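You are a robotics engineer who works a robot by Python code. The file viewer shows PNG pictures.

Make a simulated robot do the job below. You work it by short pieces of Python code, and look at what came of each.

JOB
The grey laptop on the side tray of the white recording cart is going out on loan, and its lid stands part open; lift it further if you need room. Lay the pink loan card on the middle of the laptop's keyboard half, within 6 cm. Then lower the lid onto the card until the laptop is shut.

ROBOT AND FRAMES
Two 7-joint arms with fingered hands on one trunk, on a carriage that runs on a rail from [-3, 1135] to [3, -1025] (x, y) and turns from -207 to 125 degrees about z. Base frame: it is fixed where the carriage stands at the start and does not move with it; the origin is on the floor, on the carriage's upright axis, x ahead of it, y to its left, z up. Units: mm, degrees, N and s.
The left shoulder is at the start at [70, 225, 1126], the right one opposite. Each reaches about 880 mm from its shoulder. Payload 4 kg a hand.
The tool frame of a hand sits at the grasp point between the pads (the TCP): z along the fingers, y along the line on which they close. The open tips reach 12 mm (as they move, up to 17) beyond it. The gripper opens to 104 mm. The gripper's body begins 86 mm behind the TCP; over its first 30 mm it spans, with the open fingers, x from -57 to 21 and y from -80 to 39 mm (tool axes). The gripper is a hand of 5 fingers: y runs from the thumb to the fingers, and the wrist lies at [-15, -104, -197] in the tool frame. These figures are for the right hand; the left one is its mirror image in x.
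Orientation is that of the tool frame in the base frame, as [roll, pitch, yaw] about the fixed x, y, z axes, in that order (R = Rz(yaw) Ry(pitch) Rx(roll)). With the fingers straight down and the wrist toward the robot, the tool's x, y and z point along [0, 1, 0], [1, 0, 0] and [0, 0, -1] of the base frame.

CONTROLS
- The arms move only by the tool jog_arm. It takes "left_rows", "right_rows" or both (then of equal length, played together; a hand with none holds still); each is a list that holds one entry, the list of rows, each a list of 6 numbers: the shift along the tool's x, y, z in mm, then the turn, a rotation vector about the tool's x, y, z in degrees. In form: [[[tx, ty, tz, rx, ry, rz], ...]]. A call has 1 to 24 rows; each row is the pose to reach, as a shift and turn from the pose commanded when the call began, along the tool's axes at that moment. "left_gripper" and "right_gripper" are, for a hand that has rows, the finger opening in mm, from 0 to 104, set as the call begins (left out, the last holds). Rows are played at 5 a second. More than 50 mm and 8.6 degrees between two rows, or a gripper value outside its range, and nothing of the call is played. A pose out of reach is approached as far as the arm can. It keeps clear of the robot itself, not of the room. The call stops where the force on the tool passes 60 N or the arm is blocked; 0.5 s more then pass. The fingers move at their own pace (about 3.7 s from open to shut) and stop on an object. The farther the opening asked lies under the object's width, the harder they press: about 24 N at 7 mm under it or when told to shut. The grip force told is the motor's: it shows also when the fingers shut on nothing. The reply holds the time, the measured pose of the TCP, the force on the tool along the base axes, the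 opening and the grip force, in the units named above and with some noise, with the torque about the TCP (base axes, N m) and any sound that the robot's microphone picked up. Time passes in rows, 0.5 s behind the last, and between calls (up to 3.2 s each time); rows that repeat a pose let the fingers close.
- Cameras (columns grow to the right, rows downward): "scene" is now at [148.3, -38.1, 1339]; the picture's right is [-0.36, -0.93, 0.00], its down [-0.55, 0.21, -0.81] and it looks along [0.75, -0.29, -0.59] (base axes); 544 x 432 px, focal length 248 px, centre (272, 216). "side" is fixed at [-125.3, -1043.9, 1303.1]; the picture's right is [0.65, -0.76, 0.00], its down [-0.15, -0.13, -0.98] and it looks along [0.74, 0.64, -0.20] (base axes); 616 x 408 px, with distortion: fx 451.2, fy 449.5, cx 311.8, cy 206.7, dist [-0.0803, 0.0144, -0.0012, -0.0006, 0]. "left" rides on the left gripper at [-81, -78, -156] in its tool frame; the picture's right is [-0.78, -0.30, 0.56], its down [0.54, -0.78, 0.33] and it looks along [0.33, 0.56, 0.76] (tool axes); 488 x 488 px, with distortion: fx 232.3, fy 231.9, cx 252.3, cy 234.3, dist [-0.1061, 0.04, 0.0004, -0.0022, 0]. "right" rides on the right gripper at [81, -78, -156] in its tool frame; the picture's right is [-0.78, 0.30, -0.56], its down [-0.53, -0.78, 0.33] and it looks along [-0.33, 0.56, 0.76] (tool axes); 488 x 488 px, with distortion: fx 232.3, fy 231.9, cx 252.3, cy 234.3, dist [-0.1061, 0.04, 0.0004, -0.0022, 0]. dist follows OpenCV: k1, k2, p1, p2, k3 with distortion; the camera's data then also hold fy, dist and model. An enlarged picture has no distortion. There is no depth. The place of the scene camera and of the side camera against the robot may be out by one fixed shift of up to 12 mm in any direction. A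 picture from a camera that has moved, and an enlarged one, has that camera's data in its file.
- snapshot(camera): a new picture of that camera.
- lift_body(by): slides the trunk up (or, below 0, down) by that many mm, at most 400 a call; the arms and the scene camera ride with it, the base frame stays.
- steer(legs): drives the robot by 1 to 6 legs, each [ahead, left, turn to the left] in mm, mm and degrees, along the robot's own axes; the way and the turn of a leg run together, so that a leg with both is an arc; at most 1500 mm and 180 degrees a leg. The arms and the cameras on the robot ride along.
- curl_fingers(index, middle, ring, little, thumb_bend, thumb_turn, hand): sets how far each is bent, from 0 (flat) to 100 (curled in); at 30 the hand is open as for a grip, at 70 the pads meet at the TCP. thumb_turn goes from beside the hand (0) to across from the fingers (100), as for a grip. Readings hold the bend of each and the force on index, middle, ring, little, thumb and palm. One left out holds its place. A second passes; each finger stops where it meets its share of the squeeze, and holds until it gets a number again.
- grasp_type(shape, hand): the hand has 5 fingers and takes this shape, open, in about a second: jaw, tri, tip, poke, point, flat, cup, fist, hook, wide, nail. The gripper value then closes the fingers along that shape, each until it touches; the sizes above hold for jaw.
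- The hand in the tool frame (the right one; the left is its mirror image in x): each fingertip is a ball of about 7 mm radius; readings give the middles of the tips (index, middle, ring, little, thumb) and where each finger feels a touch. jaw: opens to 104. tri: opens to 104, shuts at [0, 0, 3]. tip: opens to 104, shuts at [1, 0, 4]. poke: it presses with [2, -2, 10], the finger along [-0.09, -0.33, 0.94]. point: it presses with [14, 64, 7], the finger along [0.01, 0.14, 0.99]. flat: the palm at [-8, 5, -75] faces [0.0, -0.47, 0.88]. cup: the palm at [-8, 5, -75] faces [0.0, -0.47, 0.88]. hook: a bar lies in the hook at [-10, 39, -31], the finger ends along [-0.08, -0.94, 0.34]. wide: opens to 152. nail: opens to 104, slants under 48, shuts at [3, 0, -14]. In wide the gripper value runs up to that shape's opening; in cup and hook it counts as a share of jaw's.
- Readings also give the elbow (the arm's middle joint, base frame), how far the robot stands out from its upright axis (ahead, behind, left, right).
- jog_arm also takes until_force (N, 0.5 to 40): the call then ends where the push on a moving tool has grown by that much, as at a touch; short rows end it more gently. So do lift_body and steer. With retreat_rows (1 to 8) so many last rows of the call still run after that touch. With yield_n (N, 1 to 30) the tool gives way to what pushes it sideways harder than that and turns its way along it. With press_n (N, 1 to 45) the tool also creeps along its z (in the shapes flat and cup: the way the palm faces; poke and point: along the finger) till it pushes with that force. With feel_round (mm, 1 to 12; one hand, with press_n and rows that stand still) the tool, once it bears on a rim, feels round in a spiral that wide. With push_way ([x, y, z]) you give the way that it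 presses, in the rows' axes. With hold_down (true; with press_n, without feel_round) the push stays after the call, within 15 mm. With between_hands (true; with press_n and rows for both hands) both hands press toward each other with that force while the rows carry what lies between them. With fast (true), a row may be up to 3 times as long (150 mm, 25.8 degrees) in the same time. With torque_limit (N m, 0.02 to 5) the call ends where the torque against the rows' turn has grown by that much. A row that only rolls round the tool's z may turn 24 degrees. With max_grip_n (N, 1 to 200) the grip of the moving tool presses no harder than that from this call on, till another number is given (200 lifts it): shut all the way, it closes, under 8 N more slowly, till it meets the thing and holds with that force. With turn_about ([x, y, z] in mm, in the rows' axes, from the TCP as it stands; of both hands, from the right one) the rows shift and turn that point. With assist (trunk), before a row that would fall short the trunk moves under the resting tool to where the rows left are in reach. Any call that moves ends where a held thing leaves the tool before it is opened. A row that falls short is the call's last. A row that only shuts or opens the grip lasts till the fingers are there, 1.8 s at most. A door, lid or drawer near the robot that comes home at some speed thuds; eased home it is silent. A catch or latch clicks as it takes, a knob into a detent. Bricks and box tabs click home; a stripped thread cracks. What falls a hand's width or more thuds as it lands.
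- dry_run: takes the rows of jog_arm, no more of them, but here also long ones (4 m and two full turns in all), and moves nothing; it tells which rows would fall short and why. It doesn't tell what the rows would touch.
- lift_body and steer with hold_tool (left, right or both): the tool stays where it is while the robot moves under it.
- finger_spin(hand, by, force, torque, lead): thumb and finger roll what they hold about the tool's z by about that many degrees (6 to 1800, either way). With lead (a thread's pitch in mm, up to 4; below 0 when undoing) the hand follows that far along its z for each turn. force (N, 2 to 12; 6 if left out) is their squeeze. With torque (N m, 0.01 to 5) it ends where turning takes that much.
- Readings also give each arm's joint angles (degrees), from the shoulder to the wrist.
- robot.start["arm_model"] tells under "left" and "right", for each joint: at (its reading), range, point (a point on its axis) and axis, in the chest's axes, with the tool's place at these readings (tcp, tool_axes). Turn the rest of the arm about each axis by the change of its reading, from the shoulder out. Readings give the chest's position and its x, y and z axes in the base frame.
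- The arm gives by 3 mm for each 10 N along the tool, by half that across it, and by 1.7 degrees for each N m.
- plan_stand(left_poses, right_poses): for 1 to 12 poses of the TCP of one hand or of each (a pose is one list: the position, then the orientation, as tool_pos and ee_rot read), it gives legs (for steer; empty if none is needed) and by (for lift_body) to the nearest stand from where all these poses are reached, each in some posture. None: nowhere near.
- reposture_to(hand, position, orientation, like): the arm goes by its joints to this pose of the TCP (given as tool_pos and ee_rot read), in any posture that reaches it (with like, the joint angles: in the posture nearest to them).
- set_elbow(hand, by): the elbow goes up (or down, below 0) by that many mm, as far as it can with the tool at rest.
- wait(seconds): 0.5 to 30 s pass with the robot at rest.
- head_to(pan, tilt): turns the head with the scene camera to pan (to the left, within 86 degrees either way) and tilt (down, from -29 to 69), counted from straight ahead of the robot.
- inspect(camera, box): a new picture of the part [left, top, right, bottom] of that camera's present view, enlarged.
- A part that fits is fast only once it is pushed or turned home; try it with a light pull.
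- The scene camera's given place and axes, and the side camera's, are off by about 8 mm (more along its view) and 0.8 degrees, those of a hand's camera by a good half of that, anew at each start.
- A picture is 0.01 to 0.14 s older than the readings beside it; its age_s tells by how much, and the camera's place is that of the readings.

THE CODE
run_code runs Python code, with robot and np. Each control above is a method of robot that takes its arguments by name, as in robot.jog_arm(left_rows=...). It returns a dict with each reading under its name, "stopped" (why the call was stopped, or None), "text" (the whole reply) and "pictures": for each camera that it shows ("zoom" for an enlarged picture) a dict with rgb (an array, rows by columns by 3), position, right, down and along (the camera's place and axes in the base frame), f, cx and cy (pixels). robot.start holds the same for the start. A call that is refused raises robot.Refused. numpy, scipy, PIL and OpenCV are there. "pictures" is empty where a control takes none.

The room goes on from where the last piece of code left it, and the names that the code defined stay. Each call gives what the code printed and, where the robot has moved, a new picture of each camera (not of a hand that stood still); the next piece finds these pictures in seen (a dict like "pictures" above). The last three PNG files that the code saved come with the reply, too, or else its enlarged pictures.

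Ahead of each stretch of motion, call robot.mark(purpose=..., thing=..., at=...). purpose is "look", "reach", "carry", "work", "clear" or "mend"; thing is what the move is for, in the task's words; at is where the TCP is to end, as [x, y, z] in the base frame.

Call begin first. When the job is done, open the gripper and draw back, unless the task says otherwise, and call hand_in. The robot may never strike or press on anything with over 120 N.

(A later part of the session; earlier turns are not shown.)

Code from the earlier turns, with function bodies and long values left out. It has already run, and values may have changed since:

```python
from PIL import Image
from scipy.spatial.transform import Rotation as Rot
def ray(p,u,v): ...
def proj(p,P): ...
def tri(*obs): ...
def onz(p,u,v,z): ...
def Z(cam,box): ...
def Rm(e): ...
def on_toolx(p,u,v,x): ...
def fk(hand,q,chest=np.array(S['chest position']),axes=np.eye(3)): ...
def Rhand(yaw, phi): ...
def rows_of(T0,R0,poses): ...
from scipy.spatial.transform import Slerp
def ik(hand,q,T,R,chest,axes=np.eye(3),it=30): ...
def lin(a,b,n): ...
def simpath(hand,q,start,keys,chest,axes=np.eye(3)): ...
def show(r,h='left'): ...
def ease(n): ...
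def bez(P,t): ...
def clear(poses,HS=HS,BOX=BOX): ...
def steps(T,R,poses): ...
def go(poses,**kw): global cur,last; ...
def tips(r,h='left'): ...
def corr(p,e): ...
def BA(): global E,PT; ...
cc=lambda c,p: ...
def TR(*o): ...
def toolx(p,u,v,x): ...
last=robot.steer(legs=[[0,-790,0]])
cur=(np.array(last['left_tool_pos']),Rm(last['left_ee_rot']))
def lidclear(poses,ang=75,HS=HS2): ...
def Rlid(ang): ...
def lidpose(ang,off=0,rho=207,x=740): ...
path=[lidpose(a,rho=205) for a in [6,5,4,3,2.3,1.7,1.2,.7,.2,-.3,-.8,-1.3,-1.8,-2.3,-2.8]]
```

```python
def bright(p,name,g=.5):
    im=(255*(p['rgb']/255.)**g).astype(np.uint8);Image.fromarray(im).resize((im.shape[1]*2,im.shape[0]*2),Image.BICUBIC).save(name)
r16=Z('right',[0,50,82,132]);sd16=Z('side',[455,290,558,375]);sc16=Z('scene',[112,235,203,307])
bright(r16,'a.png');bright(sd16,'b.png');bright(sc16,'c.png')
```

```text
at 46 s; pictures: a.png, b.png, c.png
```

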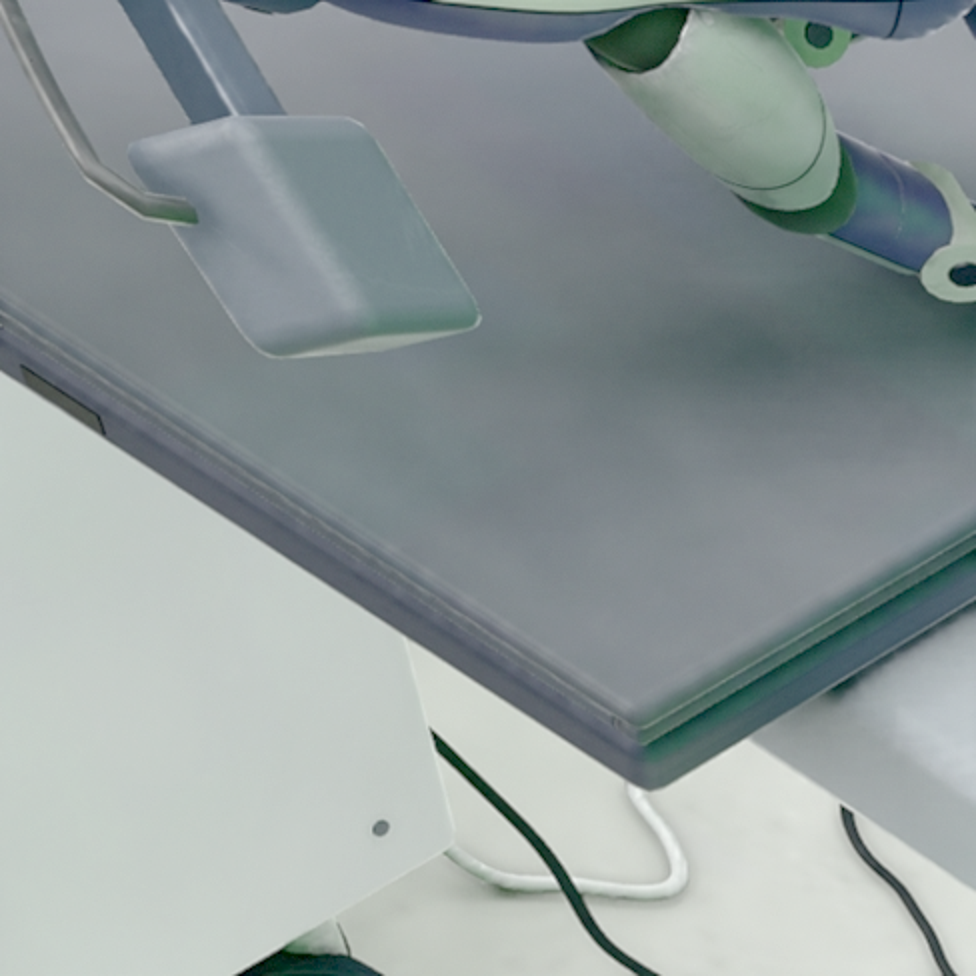

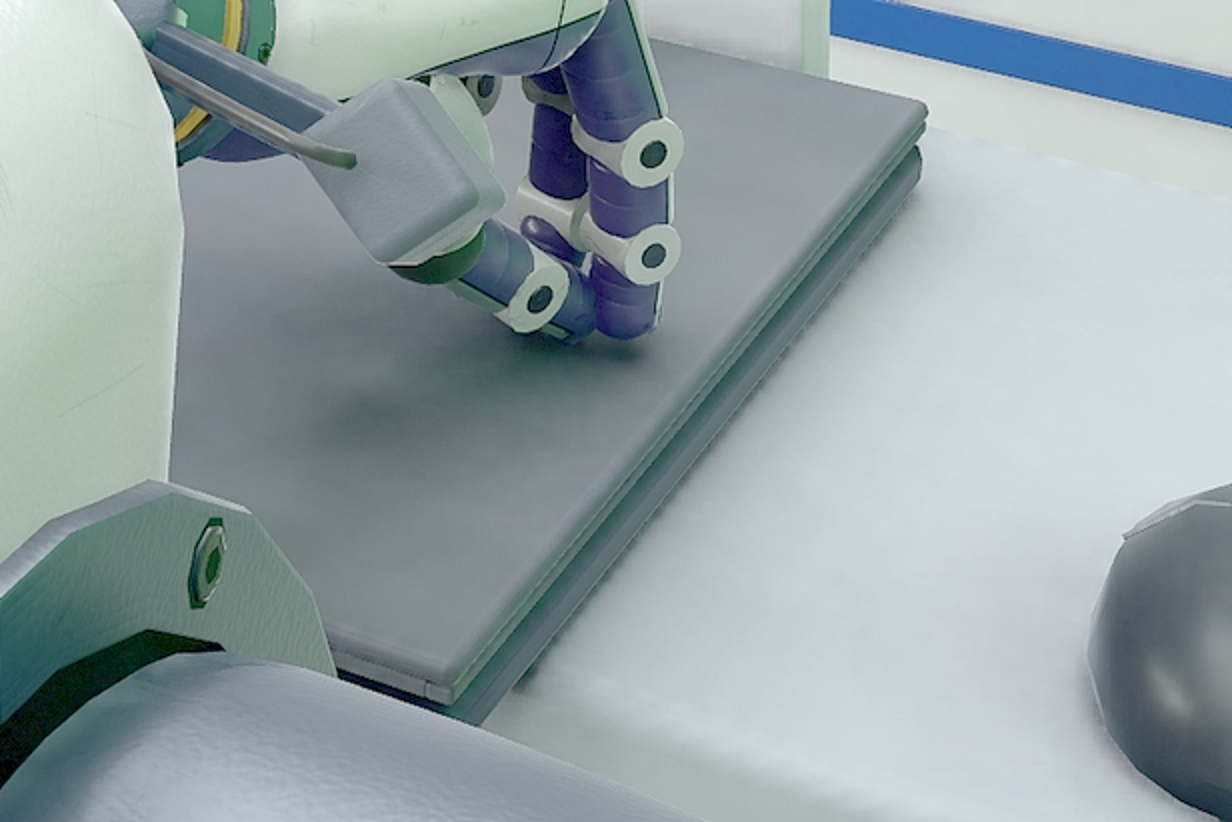

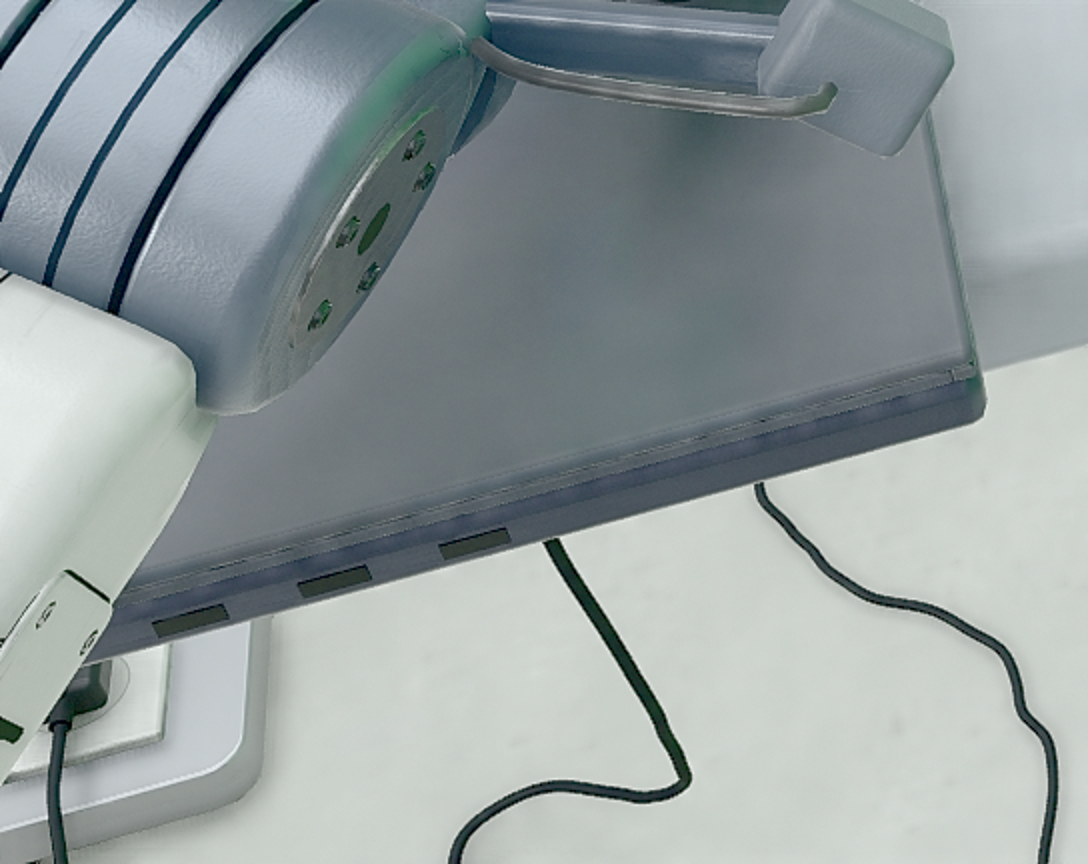

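```python
T,R=cur
Te=np.array([560,-745,1075.]);Re=Rhand(-25,35)
sl=Slerp([0,1],Rot.from_matrix([R,Re]))
ts=[.035,.09,.17,.27,.39,.52,.65,.77,.87,.94,.985,1]
path=[(bez([T,T+[0,0,100],[660,-765,1065],Te],t),sl(t).as_matrix()) for t in ts]
d=robot.dry_run(left_rows=[rows_of(*cur,path)]);print(d['text'],steps(*cur,path))
if 'would fall short' not in d['text']:
    robot.mark(purpose='clear',thing='laptop lid',at=[float(x) for x in Te])
    go(path,left_gripper=80)
    r17=Z('right',[0,0,170,170]);sd17=Z('side',[440,270,616,390]);sc17=Z('scene',[60,175,250,320])
    bright(r17,'a.png',.65);bright(sd17,'b.png',.65);bright(sc17,'c.png',.65)
```

```text
every row is in reach
left fingertips at the last pose, as now bent (base frame): [[565.0, -755.0, 1074.0], [570.0, -737.0, 1072.0], [536.0, -704.0, 1120.0], [538.0, -691.0, 1124.0], [562.0, -744.0, 1072.0]] [np.float64(34.81876758525421), np.float64(0.7741793752903188)]
stopped None t 49.2
  left_tool_pos [561.6, -742.7, 1072.5]
  left_ee_rot [145.3, -0.1, 65.1]
  left_ft_force [0.4, -0.2, 1.2]
  left_ft_torque [0.0, -0.02, 0.0]
  left_opening 82.1
  left_grip_force 0.1
  left_shape tri
  left_bend [39.0, 39.0, 95.0, 96.0, 38.0, 98.0]
  left_finger forces [0.0, 0.0, 0.0, 0.0, 0.1, 0.1]
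  left_fingertips [[-8.7, 48.0, 4.0], [9.0, 46.8, 4.0], [24.5, -7.0, -54.7], [35.5, -8.7, -62.5], [0.6, -47.8, 2.3]]
  left_joint angles [50.6, 26.4, -32.9, 127.7, 27.9, -81.0, 32.6]
  left_elbow [319.1, -438.6, 943.1]
  robot x, y, heading [2.5, -805.9, 0.4]
  chest position [2.5, -804.5, 1124.7]
at 49 s; pictures: scene, left, side, a.png, b.png, c.png
```

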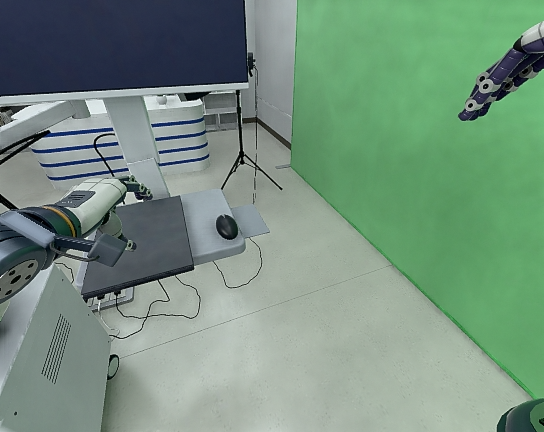

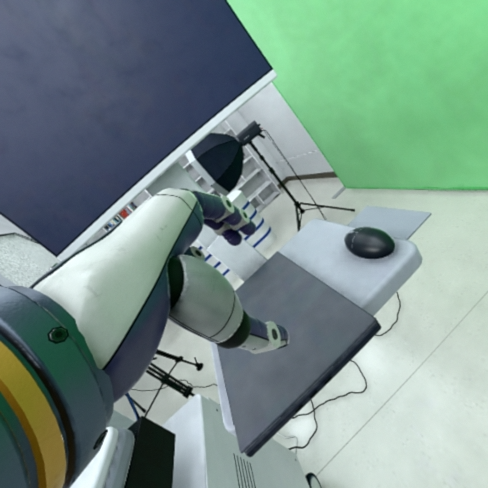

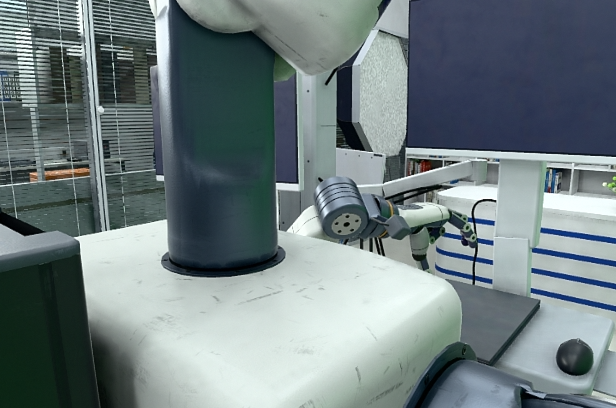

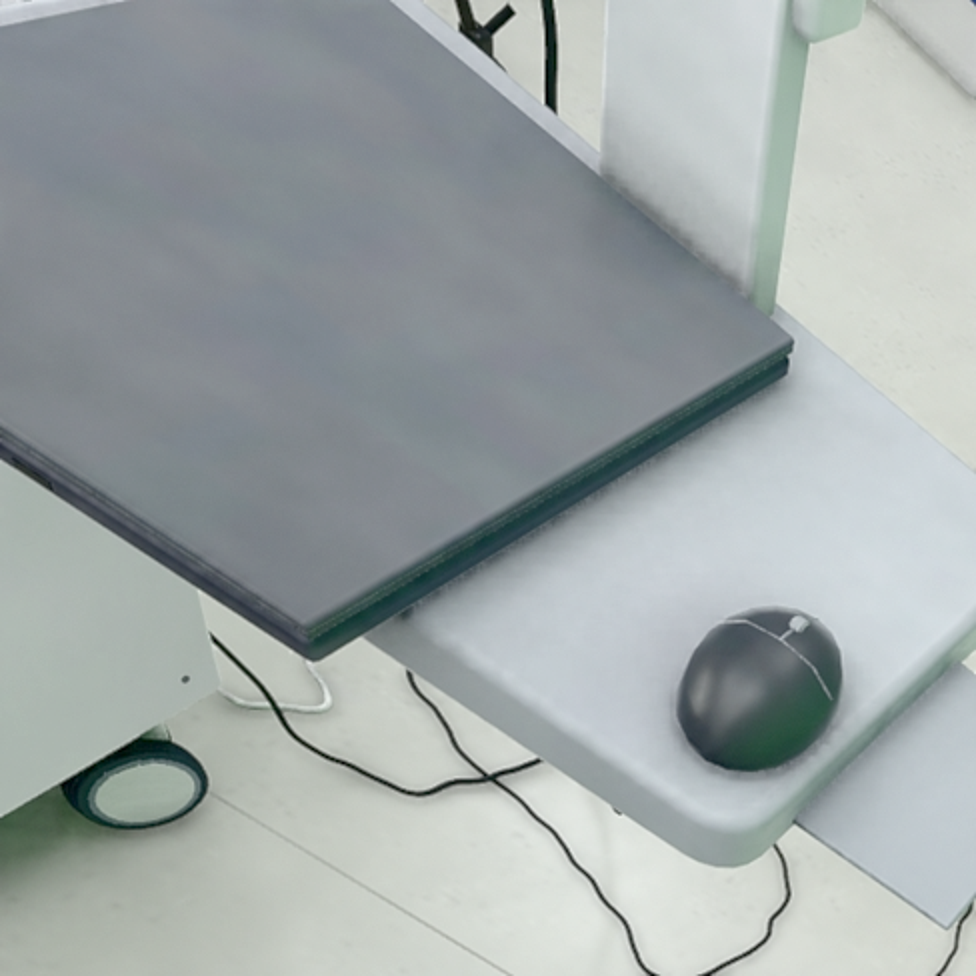

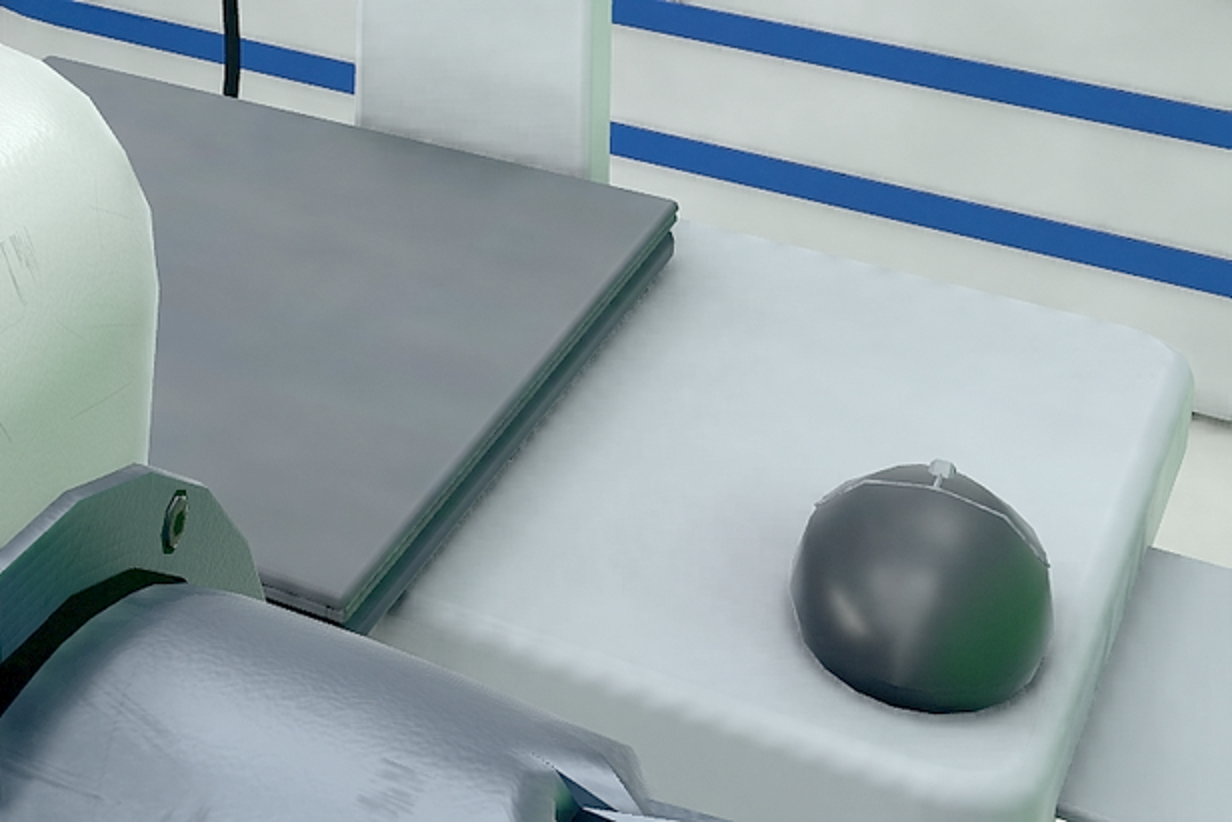

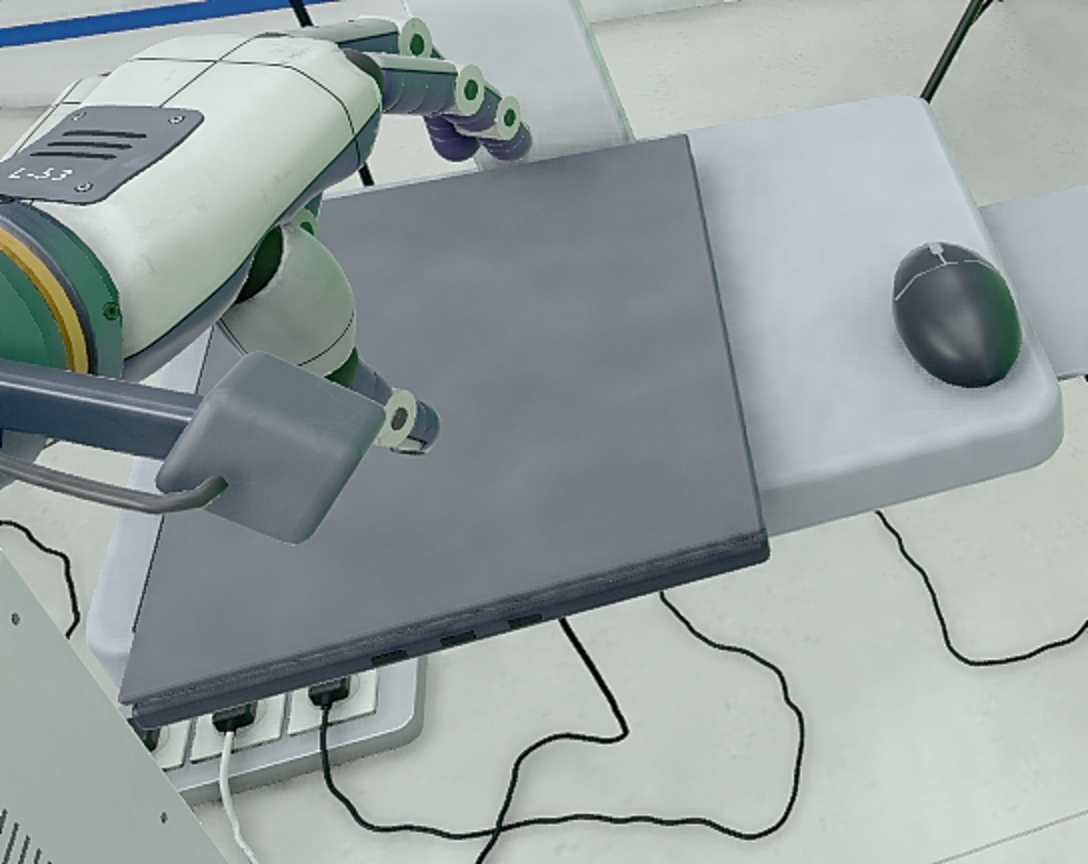

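Request:
hand_in()

```text
Handed in.
```

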